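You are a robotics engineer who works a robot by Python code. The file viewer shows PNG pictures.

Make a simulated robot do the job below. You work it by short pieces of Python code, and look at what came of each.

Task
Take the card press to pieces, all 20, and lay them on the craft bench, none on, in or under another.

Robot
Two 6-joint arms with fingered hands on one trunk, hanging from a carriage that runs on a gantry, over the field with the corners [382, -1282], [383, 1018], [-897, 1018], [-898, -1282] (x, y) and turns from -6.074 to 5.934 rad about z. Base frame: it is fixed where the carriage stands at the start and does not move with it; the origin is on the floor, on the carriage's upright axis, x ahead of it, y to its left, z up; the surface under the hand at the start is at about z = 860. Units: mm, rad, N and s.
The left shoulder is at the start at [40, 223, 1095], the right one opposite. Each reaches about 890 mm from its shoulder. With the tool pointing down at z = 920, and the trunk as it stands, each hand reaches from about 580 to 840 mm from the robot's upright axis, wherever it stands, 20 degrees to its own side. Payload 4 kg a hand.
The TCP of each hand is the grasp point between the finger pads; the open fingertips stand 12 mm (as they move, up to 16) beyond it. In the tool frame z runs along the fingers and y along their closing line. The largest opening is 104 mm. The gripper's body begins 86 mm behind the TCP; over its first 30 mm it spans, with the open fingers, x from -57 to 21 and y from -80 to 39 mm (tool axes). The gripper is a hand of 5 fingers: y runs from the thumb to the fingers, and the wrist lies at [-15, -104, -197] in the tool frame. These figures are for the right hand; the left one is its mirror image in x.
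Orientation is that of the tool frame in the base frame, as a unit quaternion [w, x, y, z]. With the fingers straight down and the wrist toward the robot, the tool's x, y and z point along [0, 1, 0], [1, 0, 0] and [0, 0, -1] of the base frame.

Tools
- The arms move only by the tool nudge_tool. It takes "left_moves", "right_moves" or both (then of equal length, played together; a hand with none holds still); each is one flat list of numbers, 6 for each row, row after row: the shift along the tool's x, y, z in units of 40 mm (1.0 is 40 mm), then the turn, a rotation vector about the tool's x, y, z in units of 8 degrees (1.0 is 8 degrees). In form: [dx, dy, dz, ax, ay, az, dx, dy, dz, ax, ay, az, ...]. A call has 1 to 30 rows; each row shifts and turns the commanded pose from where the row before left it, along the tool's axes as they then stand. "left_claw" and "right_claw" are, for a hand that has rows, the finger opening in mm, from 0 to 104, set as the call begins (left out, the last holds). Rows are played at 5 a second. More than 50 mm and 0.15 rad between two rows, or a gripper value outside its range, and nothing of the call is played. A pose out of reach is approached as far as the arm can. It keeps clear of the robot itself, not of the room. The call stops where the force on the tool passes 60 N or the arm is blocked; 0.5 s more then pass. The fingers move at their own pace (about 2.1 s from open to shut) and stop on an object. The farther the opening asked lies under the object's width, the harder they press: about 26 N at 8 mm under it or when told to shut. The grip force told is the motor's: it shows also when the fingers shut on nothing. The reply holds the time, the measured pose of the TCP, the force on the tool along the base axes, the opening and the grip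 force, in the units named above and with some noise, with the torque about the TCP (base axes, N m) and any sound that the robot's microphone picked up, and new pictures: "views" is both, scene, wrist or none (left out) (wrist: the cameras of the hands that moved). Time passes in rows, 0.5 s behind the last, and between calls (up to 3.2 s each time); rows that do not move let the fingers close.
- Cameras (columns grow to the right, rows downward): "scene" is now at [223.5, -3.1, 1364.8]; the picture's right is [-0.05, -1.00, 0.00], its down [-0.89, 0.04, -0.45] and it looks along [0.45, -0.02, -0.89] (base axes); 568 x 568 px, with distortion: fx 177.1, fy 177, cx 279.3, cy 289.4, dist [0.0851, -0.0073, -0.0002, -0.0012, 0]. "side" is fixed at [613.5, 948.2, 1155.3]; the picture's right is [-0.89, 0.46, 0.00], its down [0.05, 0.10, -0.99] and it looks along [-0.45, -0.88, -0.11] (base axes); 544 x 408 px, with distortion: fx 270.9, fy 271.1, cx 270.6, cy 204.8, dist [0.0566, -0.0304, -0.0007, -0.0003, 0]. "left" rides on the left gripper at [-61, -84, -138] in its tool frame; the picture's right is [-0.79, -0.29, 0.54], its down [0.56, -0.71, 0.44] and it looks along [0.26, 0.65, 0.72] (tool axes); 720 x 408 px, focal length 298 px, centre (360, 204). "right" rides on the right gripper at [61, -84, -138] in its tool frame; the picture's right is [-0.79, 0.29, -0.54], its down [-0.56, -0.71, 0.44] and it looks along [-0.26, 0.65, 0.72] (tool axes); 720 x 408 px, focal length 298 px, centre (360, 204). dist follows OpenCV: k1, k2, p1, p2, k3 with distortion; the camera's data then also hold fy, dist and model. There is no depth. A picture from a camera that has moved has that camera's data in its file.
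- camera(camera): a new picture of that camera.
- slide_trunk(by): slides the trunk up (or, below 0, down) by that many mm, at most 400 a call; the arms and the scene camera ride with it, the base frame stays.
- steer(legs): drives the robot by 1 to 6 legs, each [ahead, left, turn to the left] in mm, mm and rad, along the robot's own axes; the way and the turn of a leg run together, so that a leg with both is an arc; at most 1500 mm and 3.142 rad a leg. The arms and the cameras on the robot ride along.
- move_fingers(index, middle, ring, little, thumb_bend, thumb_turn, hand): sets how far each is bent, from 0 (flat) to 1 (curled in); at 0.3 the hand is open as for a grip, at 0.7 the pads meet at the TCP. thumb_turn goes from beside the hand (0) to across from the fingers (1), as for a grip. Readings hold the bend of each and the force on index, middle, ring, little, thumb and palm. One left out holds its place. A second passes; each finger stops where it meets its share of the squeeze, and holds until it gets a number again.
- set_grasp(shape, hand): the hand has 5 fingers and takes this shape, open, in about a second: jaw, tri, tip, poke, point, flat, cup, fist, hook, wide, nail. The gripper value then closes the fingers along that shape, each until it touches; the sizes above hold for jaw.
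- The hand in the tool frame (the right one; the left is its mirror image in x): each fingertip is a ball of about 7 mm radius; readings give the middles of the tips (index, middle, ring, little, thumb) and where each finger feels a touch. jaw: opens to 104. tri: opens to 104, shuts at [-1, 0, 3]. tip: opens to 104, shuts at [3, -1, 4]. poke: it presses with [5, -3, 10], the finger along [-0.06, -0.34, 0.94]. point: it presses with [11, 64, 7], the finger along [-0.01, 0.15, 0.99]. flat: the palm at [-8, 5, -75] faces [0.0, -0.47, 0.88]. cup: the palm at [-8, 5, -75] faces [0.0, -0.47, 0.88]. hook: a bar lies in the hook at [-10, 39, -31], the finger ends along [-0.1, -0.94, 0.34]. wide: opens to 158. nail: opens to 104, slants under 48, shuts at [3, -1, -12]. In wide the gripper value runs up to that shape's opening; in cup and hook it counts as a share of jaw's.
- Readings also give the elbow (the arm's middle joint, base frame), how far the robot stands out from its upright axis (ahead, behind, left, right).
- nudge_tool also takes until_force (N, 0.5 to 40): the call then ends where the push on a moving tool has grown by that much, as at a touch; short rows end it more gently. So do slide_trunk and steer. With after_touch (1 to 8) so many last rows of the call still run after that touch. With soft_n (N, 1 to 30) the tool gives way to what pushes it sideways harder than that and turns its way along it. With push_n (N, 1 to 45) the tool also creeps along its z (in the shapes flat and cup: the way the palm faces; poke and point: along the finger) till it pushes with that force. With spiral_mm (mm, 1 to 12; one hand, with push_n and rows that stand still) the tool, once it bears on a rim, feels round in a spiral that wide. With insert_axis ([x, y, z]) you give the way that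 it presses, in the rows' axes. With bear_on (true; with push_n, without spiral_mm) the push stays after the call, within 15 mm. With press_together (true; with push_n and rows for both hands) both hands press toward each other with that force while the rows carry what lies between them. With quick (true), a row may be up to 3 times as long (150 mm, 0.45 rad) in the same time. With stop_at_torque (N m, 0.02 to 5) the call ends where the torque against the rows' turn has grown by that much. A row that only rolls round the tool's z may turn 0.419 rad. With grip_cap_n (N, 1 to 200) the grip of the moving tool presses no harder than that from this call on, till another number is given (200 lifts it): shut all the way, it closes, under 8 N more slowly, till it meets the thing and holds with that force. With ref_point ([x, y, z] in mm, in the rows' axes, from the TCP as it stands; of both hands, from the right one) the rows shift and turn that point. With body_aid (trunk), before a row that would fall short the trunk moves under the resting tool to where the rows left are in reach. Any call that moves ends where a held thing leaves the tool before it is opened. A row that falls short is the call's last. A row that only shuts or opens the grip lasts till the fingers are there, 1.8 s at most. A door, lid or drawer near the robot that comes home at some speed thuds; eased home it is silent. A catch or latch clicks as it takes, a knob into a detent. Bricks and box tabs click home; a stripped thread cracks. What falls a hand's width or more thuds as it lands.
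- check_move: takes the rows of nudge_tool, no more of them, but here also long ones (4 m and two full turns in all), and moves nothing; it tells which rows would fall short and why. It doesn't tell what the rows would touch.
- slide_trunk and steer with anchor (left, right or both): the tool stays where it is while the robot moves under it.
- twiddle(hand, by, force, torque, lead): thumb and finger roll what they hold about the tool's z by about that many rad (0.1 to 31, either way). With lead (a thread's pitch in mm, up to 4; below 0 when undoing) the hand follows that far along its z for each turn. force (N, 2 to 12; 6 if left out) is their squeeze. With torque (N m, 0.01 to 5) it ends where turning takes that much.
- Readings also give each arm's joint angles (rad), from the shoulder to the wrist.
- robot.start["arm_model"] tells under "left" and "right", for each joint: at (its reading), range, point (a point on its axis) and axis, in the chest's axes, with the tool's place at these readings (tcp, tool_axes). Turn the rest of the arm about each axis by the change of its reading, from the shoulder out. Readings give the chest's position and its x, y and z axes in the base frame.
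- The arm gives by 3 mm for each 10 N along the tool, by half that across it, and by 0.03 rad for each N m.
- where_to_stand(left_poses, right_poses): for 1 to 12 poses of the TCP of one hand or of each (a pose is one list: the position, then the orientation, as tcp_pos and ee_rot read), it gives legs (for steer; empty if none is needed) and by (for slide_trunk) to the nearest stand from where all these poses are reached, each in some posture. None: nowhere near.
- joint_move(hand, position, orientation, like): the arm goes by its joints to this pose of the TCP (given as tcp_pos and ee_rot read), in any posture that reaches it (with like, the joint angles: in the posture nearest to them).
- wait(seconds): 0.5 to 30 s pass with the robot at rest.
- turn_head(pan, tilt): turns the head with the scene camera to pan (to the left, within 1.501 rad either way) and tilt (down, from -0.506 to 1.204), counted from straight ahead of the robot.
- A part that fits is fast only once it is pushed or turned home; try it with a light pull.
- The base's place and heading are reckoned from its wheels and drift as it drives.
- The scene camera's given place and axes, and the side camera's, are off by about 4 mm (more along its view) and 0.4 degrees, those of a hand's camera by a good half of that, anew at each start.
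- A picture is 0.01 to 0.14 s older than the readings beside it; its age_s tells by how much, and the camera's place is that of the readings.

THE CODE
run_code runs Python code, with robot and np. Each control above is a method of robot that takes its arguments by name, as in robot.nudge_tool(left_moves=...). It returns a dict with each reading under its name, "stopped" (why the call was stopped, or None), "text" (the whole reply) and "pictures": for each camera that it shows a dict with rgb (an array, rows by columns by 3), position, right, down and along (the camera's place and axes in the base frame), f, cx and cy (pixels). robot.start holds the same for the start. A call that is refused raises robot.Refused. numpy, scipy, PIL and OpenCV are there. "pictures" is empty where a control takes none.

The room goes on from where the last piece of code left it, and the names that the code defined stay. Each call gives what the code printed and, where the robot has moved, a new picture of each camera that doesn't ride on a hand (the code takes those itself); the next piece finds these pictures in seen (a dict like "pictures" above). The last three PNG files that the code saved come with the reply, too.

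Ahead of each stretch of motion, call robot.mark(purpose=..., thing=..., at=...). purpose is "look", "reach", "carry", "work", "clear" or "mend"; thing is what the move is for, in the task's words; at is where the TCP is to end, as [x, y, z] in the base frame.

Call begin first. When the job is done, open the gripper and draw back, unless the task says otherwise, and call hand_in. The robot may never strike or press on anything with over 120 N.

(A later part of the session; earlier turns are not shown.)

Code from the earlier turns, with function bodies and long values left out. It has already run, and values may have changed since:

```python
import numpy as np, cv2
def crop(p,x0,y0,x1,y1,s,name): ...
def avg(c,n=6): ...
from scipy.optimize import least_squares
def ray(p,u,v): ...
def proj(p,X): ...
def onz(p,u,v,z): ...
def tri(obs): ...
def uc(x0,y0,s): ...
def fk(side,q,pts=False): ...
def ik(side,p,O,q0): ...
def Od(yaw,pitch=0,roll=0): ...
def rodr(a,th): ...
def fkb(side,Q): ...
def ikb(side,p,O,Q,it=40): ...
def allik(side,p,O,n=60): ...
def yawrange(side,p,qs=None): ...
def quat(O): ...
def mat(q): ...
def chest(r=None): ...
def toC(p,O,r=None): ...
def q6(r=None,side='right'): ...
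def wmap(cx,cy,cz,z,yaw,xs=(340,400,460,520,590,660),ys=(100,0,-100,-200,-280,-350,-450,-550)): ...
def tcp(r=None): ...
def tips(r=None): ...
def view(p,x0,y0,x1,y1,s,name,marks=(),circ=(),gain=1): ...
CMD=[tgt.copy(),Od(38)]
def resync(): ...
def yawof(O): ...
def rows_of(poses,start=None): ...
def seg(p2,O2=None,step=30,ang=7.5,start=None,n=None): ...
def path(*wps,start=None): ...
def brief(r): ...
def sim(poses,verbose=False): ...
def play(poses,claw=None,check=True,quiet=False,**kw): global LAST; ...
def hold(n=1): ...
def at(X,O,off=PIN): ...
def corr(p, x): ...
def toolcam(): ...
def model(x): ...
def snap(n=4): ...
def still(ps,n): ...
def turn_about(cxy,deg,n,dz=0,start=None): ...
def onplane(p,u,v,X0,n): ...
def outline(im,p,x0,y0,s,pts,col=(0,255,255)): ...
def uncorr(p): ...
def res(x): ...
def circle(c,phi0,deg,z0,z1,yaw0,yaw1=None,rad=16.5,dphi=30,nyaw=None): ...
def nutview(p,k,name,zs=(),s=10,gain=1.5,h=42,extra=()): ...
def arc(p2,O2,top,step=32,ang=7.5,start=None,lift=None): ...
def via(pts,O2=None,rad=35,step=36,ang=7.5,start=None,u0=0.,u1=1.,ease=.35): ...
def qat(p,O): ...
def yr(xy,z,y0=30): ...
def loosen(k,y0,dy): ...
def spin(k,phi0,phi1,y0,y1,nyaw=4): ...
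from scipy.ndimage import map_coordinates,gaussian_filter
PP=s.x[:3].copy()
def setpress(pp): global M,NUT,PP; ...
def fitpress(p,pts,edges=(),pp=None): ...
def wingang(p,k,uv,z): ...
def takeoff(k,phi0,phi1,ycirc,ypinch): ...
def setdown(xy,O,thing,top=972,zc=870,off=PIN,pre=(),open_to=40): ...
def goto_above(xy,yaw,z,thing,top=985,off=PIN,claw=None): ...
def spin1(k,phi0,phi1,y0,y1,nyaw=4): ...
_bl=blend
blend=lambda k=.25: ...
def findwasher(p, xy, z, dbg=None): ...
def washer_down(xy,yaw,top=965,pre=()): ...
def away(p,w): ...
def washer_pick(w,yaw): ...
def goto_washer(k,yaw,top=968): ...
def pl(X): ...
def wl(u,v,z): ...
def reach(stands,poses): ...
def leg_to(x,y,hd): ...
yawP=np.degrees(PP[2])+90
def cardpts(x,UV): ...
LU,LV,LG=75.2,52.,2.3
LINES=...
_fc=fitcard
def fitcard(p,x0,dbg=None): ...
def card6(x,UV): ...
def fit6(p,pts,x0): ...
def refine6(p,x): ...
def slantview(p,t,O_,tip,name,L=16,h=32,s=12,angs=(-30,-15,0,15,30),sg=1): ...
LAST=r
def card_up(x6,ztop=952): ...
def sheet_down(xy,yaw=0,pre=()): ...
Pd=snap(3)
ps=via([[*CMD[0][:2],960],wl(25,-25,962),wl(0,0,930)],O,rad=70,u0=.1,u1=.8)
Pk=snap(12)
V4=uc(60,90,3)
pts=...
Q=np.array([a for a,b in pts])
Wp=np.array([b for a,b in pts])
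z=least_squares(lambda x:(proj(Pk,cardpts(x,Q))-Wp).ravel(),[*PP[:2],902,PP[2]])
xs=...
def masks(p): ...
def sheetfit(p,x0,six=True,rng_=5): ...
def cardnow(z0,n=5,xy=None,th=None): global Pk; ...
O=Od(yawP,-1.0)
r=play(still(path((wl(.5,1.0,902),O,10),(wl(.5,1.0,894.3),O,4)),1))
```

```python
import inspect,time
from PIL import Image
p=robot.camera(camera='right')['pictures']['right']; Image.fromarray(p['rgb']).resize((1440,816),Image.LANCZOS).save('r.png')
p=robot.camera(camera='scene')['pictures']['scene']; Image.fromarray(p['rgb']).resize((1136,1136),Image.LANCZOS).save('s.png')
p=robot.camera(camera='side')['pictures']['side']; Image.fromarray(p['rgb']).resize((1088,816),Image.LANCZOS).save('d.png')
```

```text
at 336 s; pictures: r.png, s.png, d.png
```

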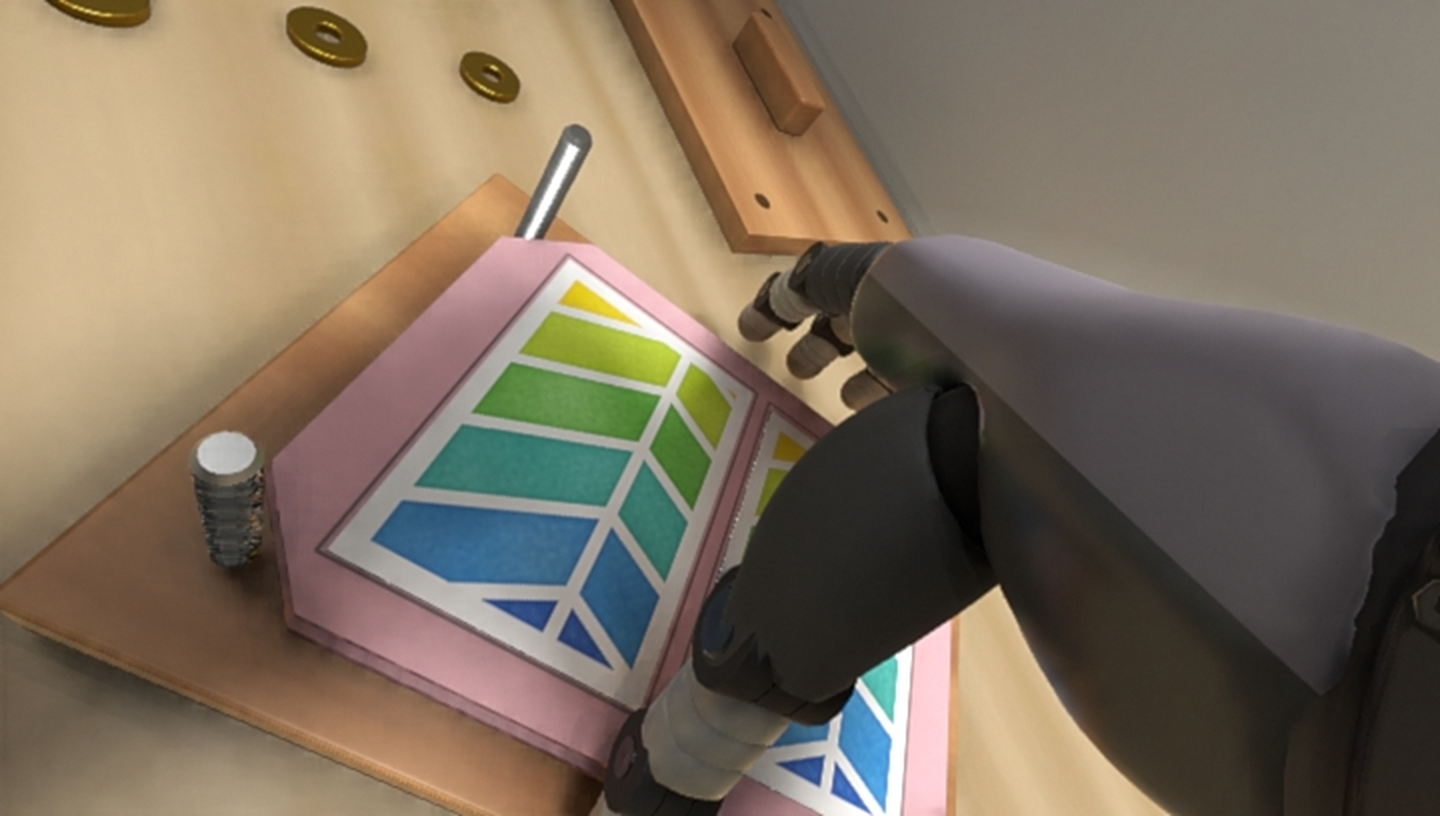

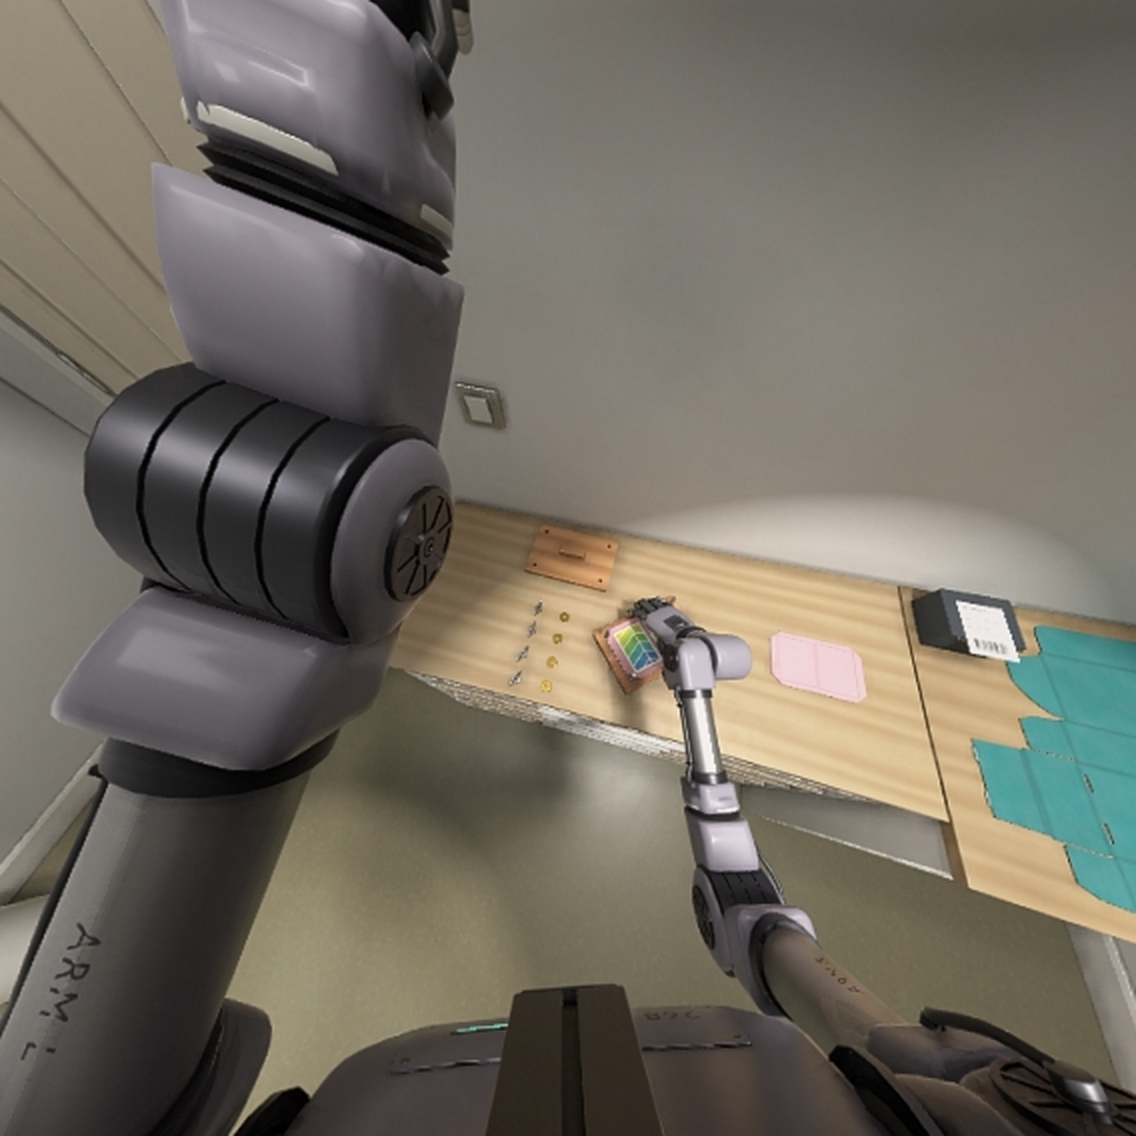

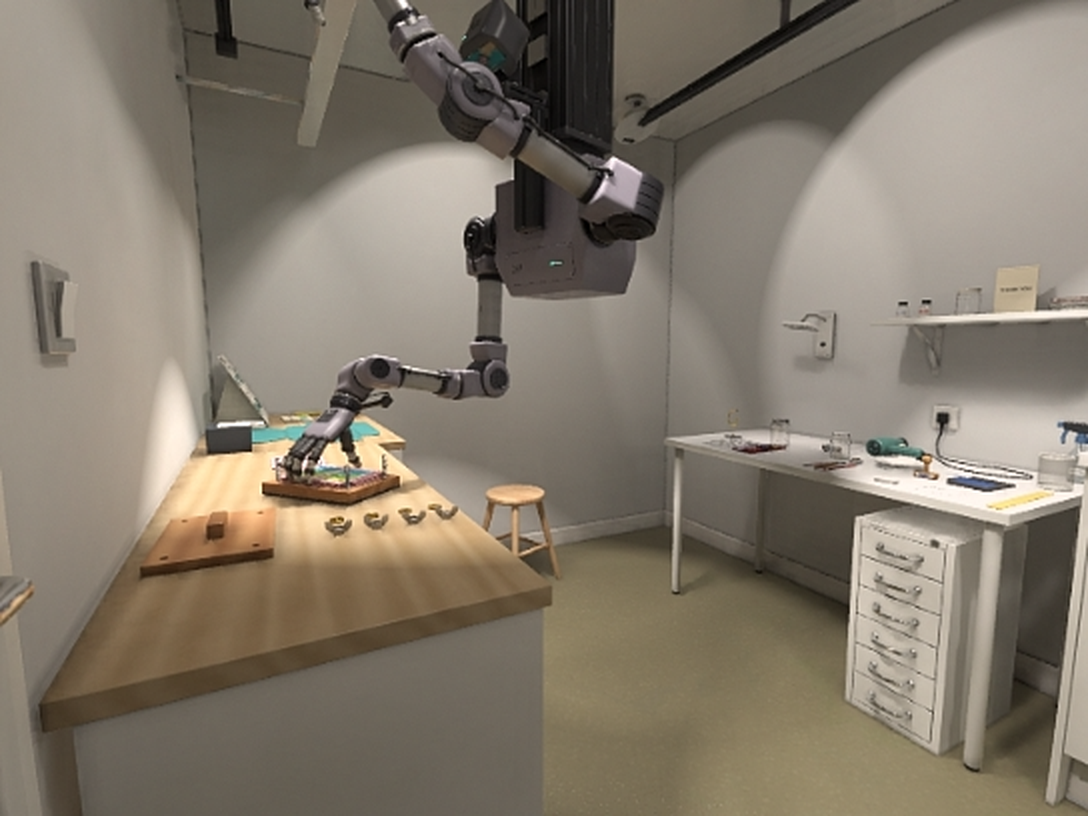

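```python
print(CMD, tips())
p0=np.array([*CMD[0][:2],952.]);O0=CMD[1]
up=path((p0,None,8))
for xy,pre,yaw in [((380,-520),[[470,-400,950]],0),((380,-520),[[440,-380,950],[400,-470,900]],0),((380,-520),[[490,-420,950],[420,-500,890]],0),((385,-500),[[470,-400,950]],0),((700,-320),[[640,-300,950]],0),((700,-480),[[640,-400,950]],0)]:
    ps=via([*pre,[*xy,876]],Od(yaw,-1),rad=55,step=22,ang=5,u0=.05,u1=.85,ease=.6,start=(p0,O0))
    print(xy,pre,sim(up+ps),len(ps))
```

```text
[array([ 490. , -235.5,  894.3]), array([[-0.7,  0.8,  0. ],
       [ 0.8,  0.7,  0. ],
       [-0. ,  0. , -1. ]])] [[ 538.9 -176.5  903.2]
 [ 555.6 -192.9  902.4]
 [ 568.8 -210.6  907. ]
 [ 580.8 -233.6  925. ]
 [ 431.3 -284.7  901. ]]
(380, -520) [[470, -400, 950]] (np.float64(0.37332095098779483), np.float64(58.527942381752325), np.float64(5.528504081576604e-13)) 20
(380, -520) [[440, -380, 950], [400, -470, 900]] (np.float64(0.37332095098779483), np.float64(58.52794238175229), np.float64(5.932958030184996e-13)) 19
(380, -520) [[490, -420, 950], [420, -500, 890]] (np.float64(0.37332095098779483), np.float64(58.52794238175227), np.float64(5.528504081576604e-13)) 21
(385, -500) [[470, -400, 950]] (np.float64(0.37332095098779483), np.float64(67.90463093663807), np.float64(5.528504081576604e-13)) 19
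(700, -320) [[640, -300, 950]] (np.float64(0.37332095098779483), np.float64(74.00220468574013), np.float64(5.732229950178667e-13)) 15
(700, -480) [[640, -400, 950]] (np.float64(0.37332095098779483), np.float64(64.16832789255413), np.float64(5.528504081576604e-13)) 20
at 336 s; pictures: none, as the robot has not moved
```

```python
robot.mark(purpose='reach',thing='pink sheet with two cards',at=[490,-235.5,893.8])
r=play(still(path((CMD[0]+[0,0,-.5],None,5)),3),claw=123,grip_cap_n=4.5)
print(tips())
x6,e=cardnow(902.5)
view(Pk,100,100,520,408,3,'a.png');
```

```text
t 337.9 stop: None | tcp [ 490.9 -234.6  894.2] yaw 40.5 d [0.9 0.9 0.4] | F [0.2, 0.3, 2.7] T [0.09, -0.12, 0.02] | w 125.0 g 4.3 ff [1.9, 2.1, 0.1, 0.0, 2.8, 0.0]
   > right_mean force: [0.08, 0.36, 1.75]
   > right_touch: [[12.0, 61.1, -4.1], [-8.0, 68.9, 6.1], -, -, [0.2, -64.4, -5.2]]
   > right joints allow a turn about the tool's z of: [0.524, -1.745]
[[ 534.1 -182.1  896.2]
 [ 547.6 -198.5  895.4]
 [ 563.6 -215.8  899.6]
 [ 569.5 -240.6  913.7]
 [ 436.5 -281.   897.6]]
sheet [  1.5   0.7 902.6] [-49.95, -0.19, -0.92] 136 0.18 tool c/far/near [[-1.1, -1.4, -8.4], [-1.5, 60.5, -6.3], [-0.7, -63.4, -10.4]]
at 338 s; pictures: scene, side, a.png
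```

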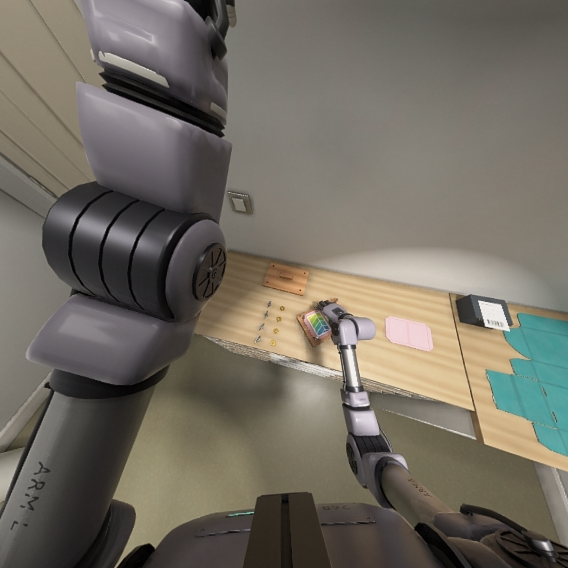

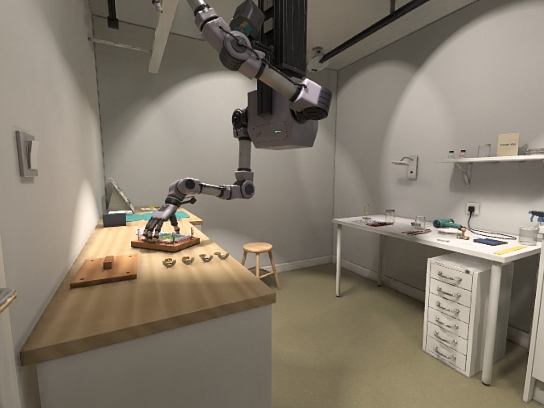

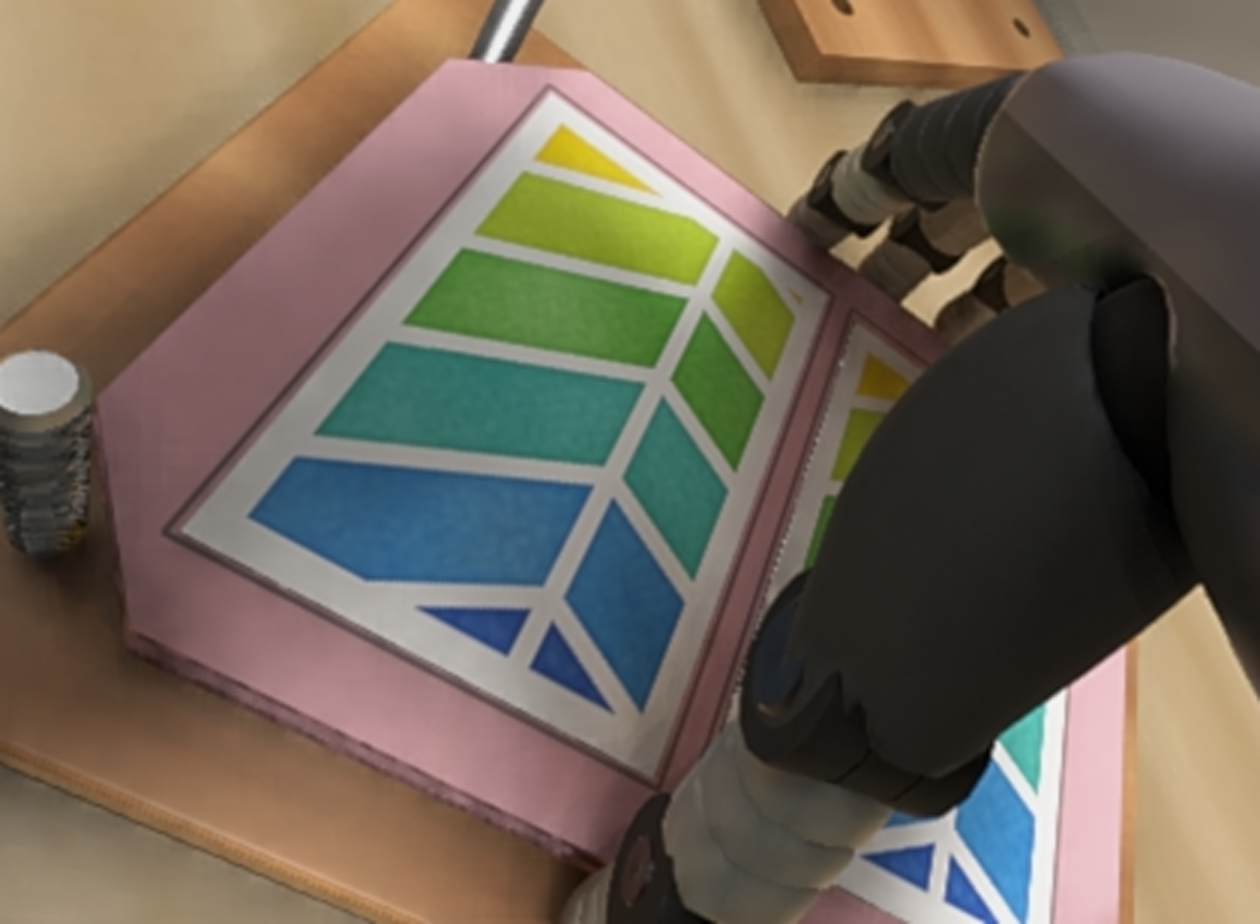

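```python
print(LAST['right_fingertips'])
robot.mark(purpose='carry',thing='pink sheet with two cards',at=[490,-235.5,903])
r=play(path((CMD[0]+[0,0,2],None,1),(CMD[0]+[0,0,10],None,4)))
print(tips(),LAST['right_fingertips'])
x6,e=cardnow(910)
view(Pk,100,100,520,408,3,'a.png',gain=1.3);
```

```text
[[11.9, 67.0, -0.9], [-9.3, 66.6, 0.0], [-32.9, 67.6, -4.2], [-55.6, 56.2, -18.4], [0.0, -71.4, -4.6]]
t 339.0 stop: None | tcp [ 491.3 -235.6  903.3] yaw 40.5 d [ 1.3 -0.1 -0.5] | F [-0.9, -0.1, 0.0] T [-0.02, -0.01, 0.04] | w 124.9 g 3.9 ff [1.6, 1.1, 0.1, 0.1, 2.7, 0.0]
   > right_touch: [[11.9, 60.5, -4.1], [-10.4, 60.5, 0.0], -, -, [1.0, -62.7, -4.6]]
   > right joints allow a turn about the tool's z of: [0.524, -1.745]
[[ 534.5 -183.1  905. ]
 [ 548.1 -201.2  903.6]
 [ 563.4 -215.3  907.5]
 [ 569.1 -241.3  924.2]
 [ 438.2 -281.3  904.8]] [[11.9, 67.0, -0.9], [-10.7, 65.5, 0.5], [-31.4, 68.1, -3.3], [-54.9, 55.8, -20.0], [-0.3, -70.0, -2.4]]
sheet [  1.6   0.4 911.9] [-49.92, 0.48, -0.99] 141 0.2 tool c/far/near [[-0.2, -1.4, -8.6], [-0.6, 60.6, -6.8], [0.2, -63.4, -10.4]]
at 339 s; pictures: scene, side, a.png
```

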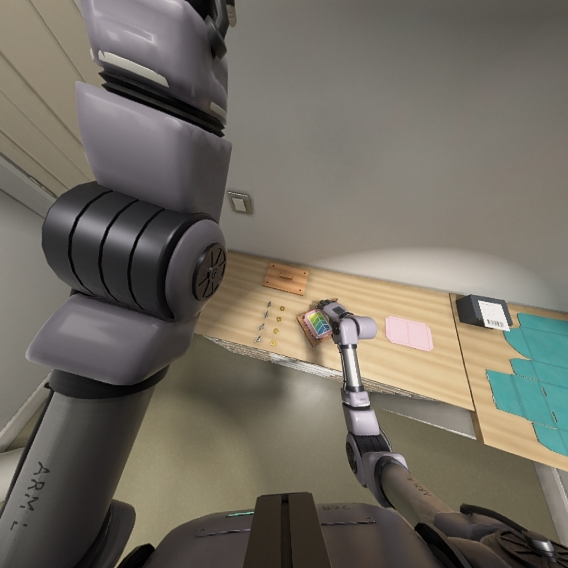

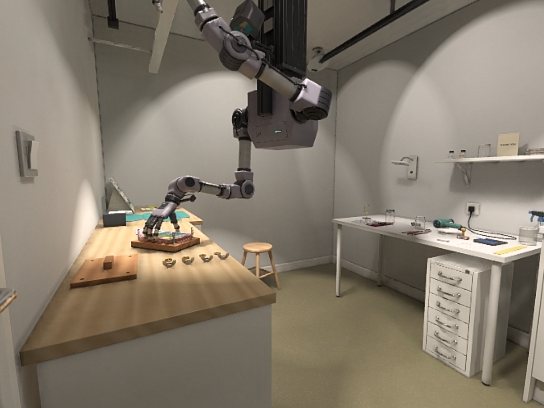

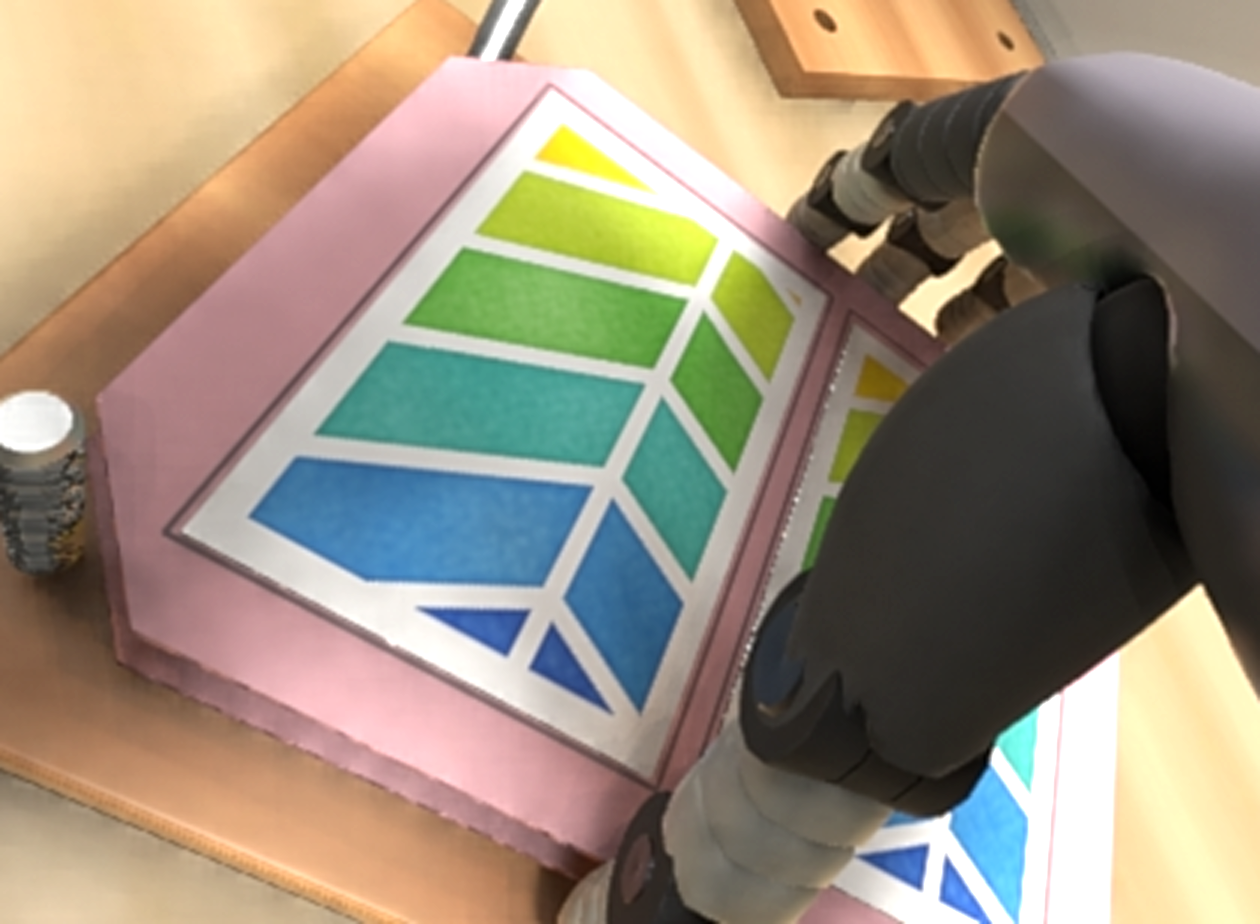

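```python
rs=[robot.camera(camera='right') for i in range(12)]
print(list(rs[0].keys()))
try:
    print(np.mean([r['right_fingertips'] for r in rs],0)); print([r['right_touch'] for r in rs][:4]); print(np.mean([r['right_ft_force'] for r in rs],0))
except Exception as e: print(e)
Pk=snap(16)
view(Pk,120,210,320,408,6,'a.png',gain=1.5);
view(Pk,340,130,480,240,9,'b.png',gain=1.8);
ps=avg('side',16); crop(ps,125,215,215,260,14,'c.png')
```

```text
['stopped', 'text', 'taken', 'pictures']
'right_fingertips'
at 339 s; pictures: a.png, b.png, c.png
```

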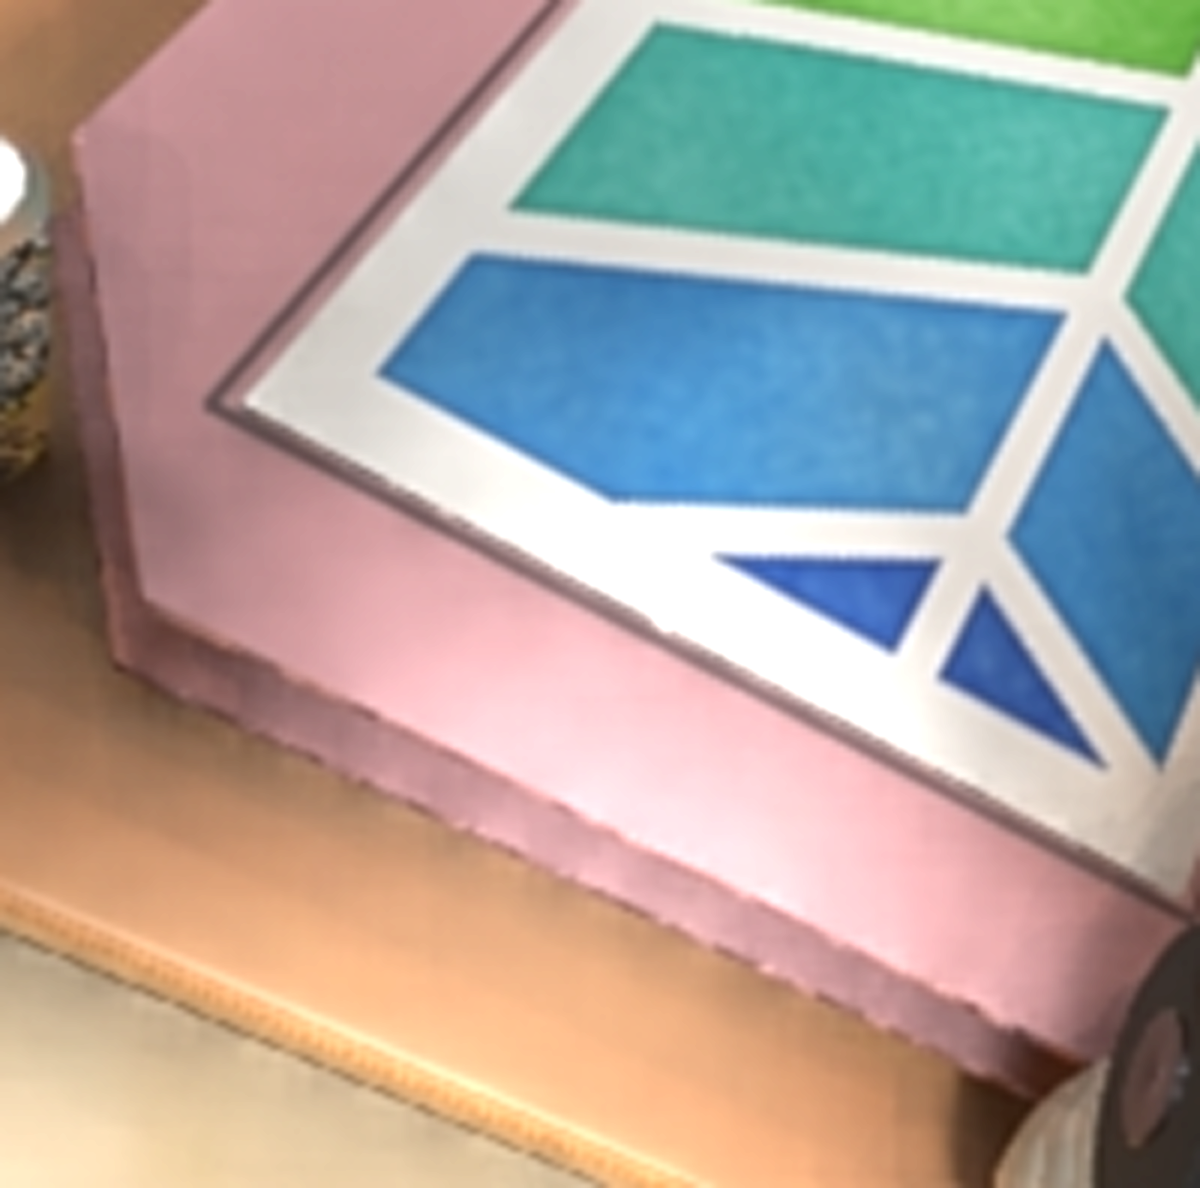

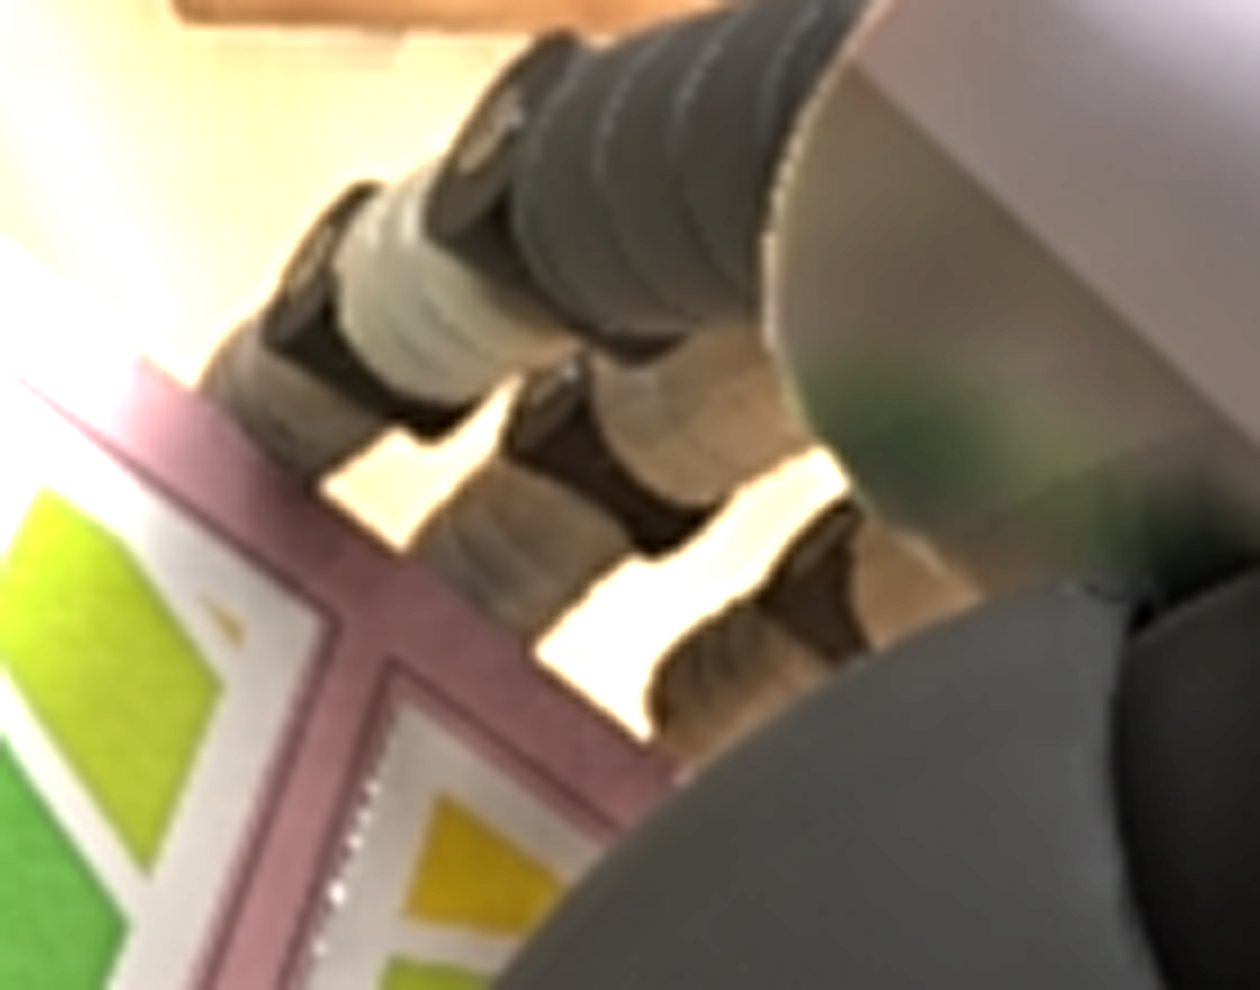

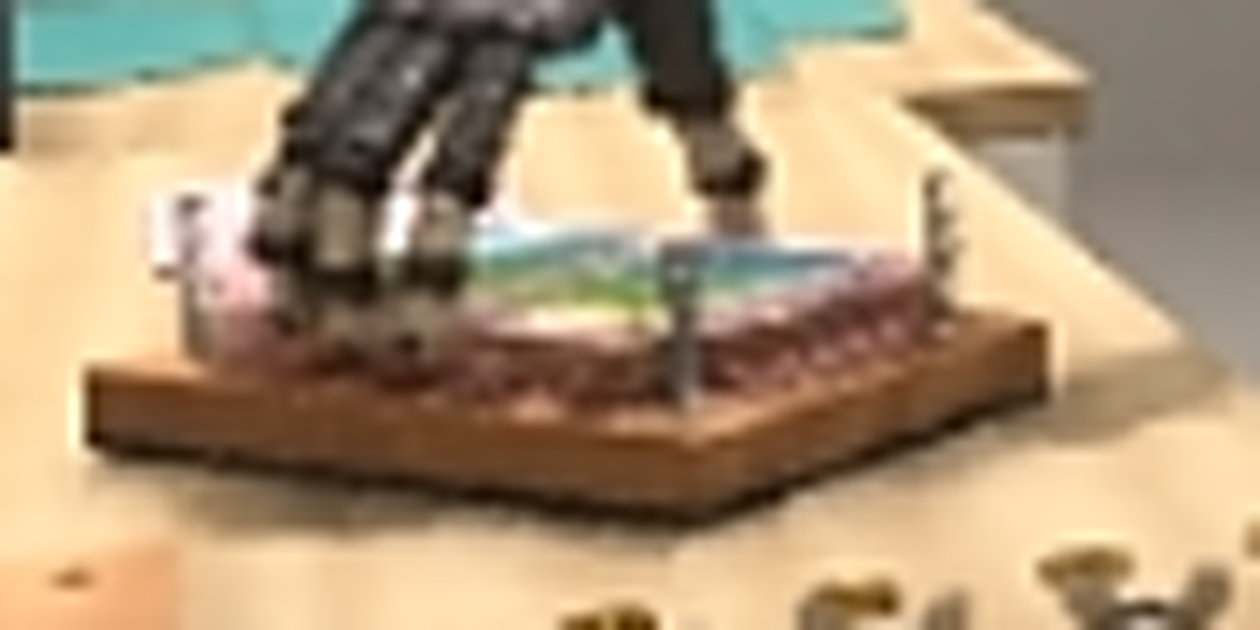

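```python
import matplotlib; matplotlib.use('Agg'); import matplotlib.pyplot as plt
def prof(rgb,p,x6,a,b,rng=(-8,20)):
    uv=proj(p,card6(x6,[a,b]));d=uv[1]-uv[0];L=np.linalg.norm(d);d/=L;n=np.array([-d[1],d[0]])
    c=proj(p,card6(x6,[(0,0)]))[0]
    if (c-uv[0])@n>0:n=-n
    yy,xx=np.mgrid[:408,:720];D=np.stack([xx,yy],-1)-uv[0];s=D@d;t=D@n
    m=(s>0)&(s<L)&(t>rng[0])&(t<rng[1]);bins=np.arange(rng[0],rng[1],.25);ix=np.digitize(t[m],bins)
    return bins,np.array([rgb[m][ix==k+1].mean(0) if (ix==k+1).any() else [np.nan]*3 for k in range(len(bins))]),(uv,n)
old=np.array(Image.open('r.png').resize((720,408),Image.LANCZOS)).astype(float)
try:
    fig,ax=plt.subplots(3,1,figsize=(12,11))
    b,v,(uv,n)=prof(Pk['rgb'].astype(float),Pk,x6,(-65,-62),(-25,-62));ax[0].plot(b,v);ax[0].grid()
    for dz in (0,3,4.2,7.2,13.5,16.5,17.7,20.7):
        print(dz,((proj(Pk,card6(x6,[(-45,-62)])-[0,0,dz])[0]-uv[0])@n).round(2))
    print('1mm',((proj(Pk,card6(x6,[(-45,-63)]))[0]-uv[0])@n).round(2))
    b,v,_=prof(old,Pk,x6,(-65,-62),(-25,-62));ax[1].plot(b,v);ax[1].grid()
    b,v,(uv,n)=prof(Pk['rgb'].astype(float),Pk,x6,(-85,-48),(-74,-59));ax[2].plot(b,v);ax[2].grid()
    for dz in (0,3,4.2,7.2,13.5,16.5,17.7,20.7):
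        print(dz,((proj(Pk,card6(x6,[(-80,-53)])-[0,0,dz])[0]-uv[0])@n).round(2))
    fig.savefig('a.png')
except Exception as e: print(e)
Image.fromarray(cv2.resize(np.clip(old[210:408,120:320]*1.5,0,255).astype(np.uint8),None,fx=6,fy=6,interpolation=cv2.INTER_CUBIC)).save('b.png')
```

```text
Traceback (most recent call last):
  File "code83", line 1, in <module>
    import matplotlib; matplotlib.use('Agg'); import matplotlib.pyplot as plt
    ^^^^^^^^^^^^^^^^^
ModuleNotFoundError: No module named 'matplotlib'
at 339 s; pictures: none, as the robot has not moved
```

```python
def prof(rgb,p,x6,a,b,rng=(-8,20),st=.5):
    uv=proj(p,card6(x6,[a,b]));d=uv[1]-uv[0];L=np.linalg.norm(d);d/=L;n=np.array([-d[1],d[0]])
    c=proj(p,card6(x6,[(0,0)]))[0]
    if (c-uv[0])@n>0:n=-n
    yy,xx=np.mgrid[:408,:720];D=np.stack([xx,yy],-1)-uv[0];s=D@d;t=D@n
    m=(s>0)&(s<L)&(t>rng[0])&(t<rng[1]);bins=np.arange(rng[0],rng[1],st);ix=np.digitize(t[m],bins)
    return bins+st/2,np.array([rgb[m][ix==k+1].mean(0) if (ix==k+1).any() else [np.nan]*3 for k in range(len(bins))]),(uv,n)
old=np.array(Image.open('r.png').resize((720,408),Image.LANCZOS)).astype(float)
b,v,(uv,n)=prof(Pk['rgb'].astype(float),Pk,x6,(-62,-62),(-40,-62),(-6,14))
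b2,v2,_=prof(old,Pk,x6,(-62,-62),(-40,-62),(-6,14))
for i in range(len(b)): print(b[i],v[i].round(),v2[i].round())
for dz in (0,3,4.2,7.2,13.5,16.5,17.7,20.7):
    print(dz,((proj(Pk,card6(x6,[(-45,-62)])-[0,0,dz])[0]-uv[0])@n).round(2))
print('1mm',((proj(Pk,card6(x6,[(-45,-63)]))[0]-uv[0])@n).round(2))
Image.fromarray(cv2.resize(np.clip(old[210:408,120:320]*1.5,0,255).astype(np.uint8),None,fx=6,fy=6,interpolation=cv2.INTER_CUBIC)).save('b.png')
```

```text
-5.75 [181. 138. 141.] [185. 141. 144.]
-5.25 [182. 139. 143.] [187. 142. 146.]
-4.75 [182. 140. 143.] [188. 144. 147.]
-4.25 [184. 141. 144.] [190. 146. 150.]
-3.75 [181. 138. 141.] [184. 142. 145.]
-3.25 [179. 136. 140.] [173. 132. 134.]
-2.75 [180. 137. 141.] [152. 113. 115.]
-2.25 [182. 139. 142.] [131.  93.  95.]
-1.75 [183. 140. 143.] [123.  85.  87.]
-1.25 [183. 140. 143.] [125.  89.  91.]
-0.75 [184. 141. 145.] [137. 101. 104.]
-0.25 [186. 142. 146.] [143. 108. 110.]
0.25 [186. 142. 145.] [146. 110. 113.]
0.75 [177. 136. 138.] [142. 106. 109.]
1.25 [171. 129. 131.] [144. 108. 111.]
1.75 [153. 113. 114.] [144. 108. 111.]
2.25 [139. 100. 101.] [148. 111. 114.]
2.75 [133.  95.  95.] [149. 112. 115.]
3.25 [132.  96.  96.] [150. 113. 115.]
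3.75 [134.  98.  99.] [147. 110. 112.]
4.25 [134.  99. 100.] [136. 101. 102.]
4.75 [133.  99. 100.] [122.  88.  88.]
5.25 [128.  95.  97.] [108.  76.  74.]
5.75 [132.  98. 100.] [103.  72.  67.]
6.25 [133.  99. 101.] [104.  74.  66.]
6.75 [134. 100. 102.] [111.  81.  70.]
7.25 [136. 102. 104.] [118.  89.  74.]
7.75 [137. 103. 105.] [122.  93.  75.]
8.25 [140. 105. 107.] [124.  95.  75.]
8.75 [139. 104. 106.] [124.  94.  73.]
9.25 [137. 102. 104.] [122.  93.  72.]
9.75 [136. 101. 103.] [121.  92.  71.]
10.25 [140. 104. 106.] [124.  94.  72.]
10.75 [142. 106. 107.] [126.  95.  73.]
11.25 [142. 106. 107.] [128.  96.  74.]
11.75 [139. 103. 102.] [130.  98.  76.]
12.25 [129.  94.  90.] [130.  99.  76.]
12.75 [123.  89.  81.] [133. 100.  77.]
13.25 [118.  86.  76.] [131.  99.  76.]
13.75 [117.  86.  73.] [130.  98.  76.]
0 -0.0
3 1.57
4.2 2.18
7.2 3.67
13.5 6.62
16.5 7.95
17.7 8.46
20.7 9.73
1mm 3.21
at 339 s; pictures: b.png
```

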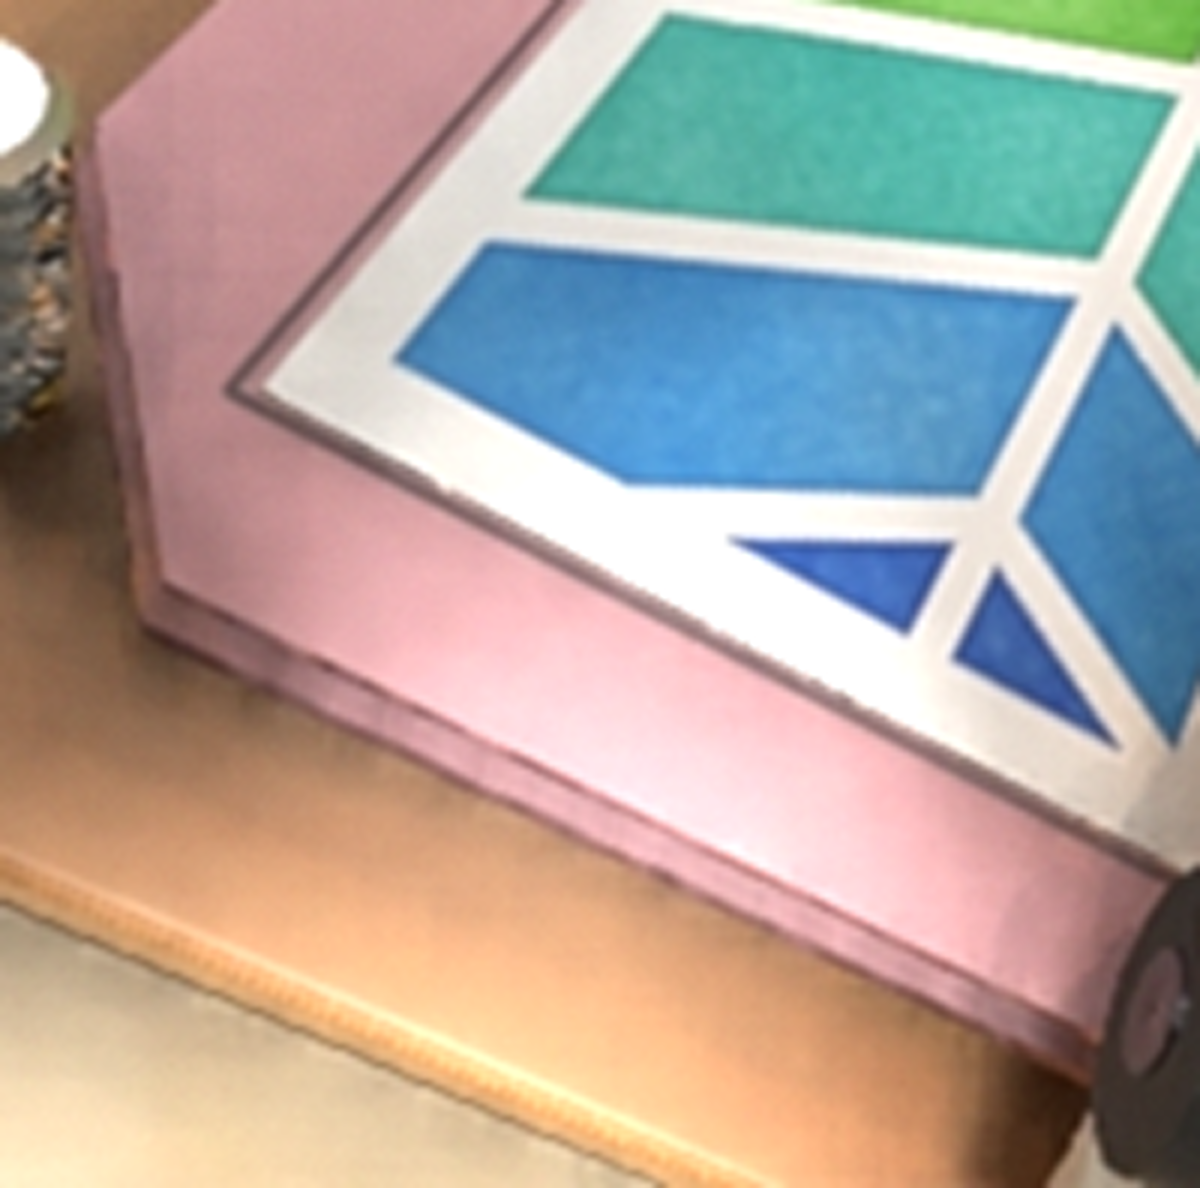

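```python
robot.mark(purpose='carry',thing='pink sheet with two cards',at=[489,-235,926])
r=card_up(x6,926)
print(LAST['right_fingertips'])
x6,e=cardnow(935)
ps=avg('side',12); crop(ps,125,212,215,260,14,'c.png')
view(Pk,100,100,520,408,3,'a.png',gain=1.2);
```

```text
t 340.3 stop: None | tcp [ 488.8 -235.1  925.3] yaw 40.5 d [ 0.2 -0.6 -0.7] | F [-0.2, -1.2, 0.0] T [-0.02, 0.01, -0.04] | w 124.9 g 4.5 ff [1.7, 1.0, 0.0, 0.0, 2.8, 0.0]
   > right_touch: [[11.6, 61.4, -3.6], [-10.2, 59.4, 0.2], -, -, [-0.6, -63.4, -5.4]]
   > right joints allow a turn about the tool's z of: [0.349, -1.571]
[[11.9, 67.0, -0.9], [-10.7, 65.5, 0.5], [-31.4, 68.1, -3.3], [-54.9, 55.8, -20.0], [-0.3, -70.0, -2.4]]
sheet [ -0.2  -0.9 933.5] [-49.9, 0.54, -1.04] 141 0.19 tool c/far/near [[-0.4, -1.2, -8.3], [-0.7, 60.8, -6.4], [0.0, -63.1, -10.2]]
at 340 s; pictures: scene, side, c.png, a.png
```

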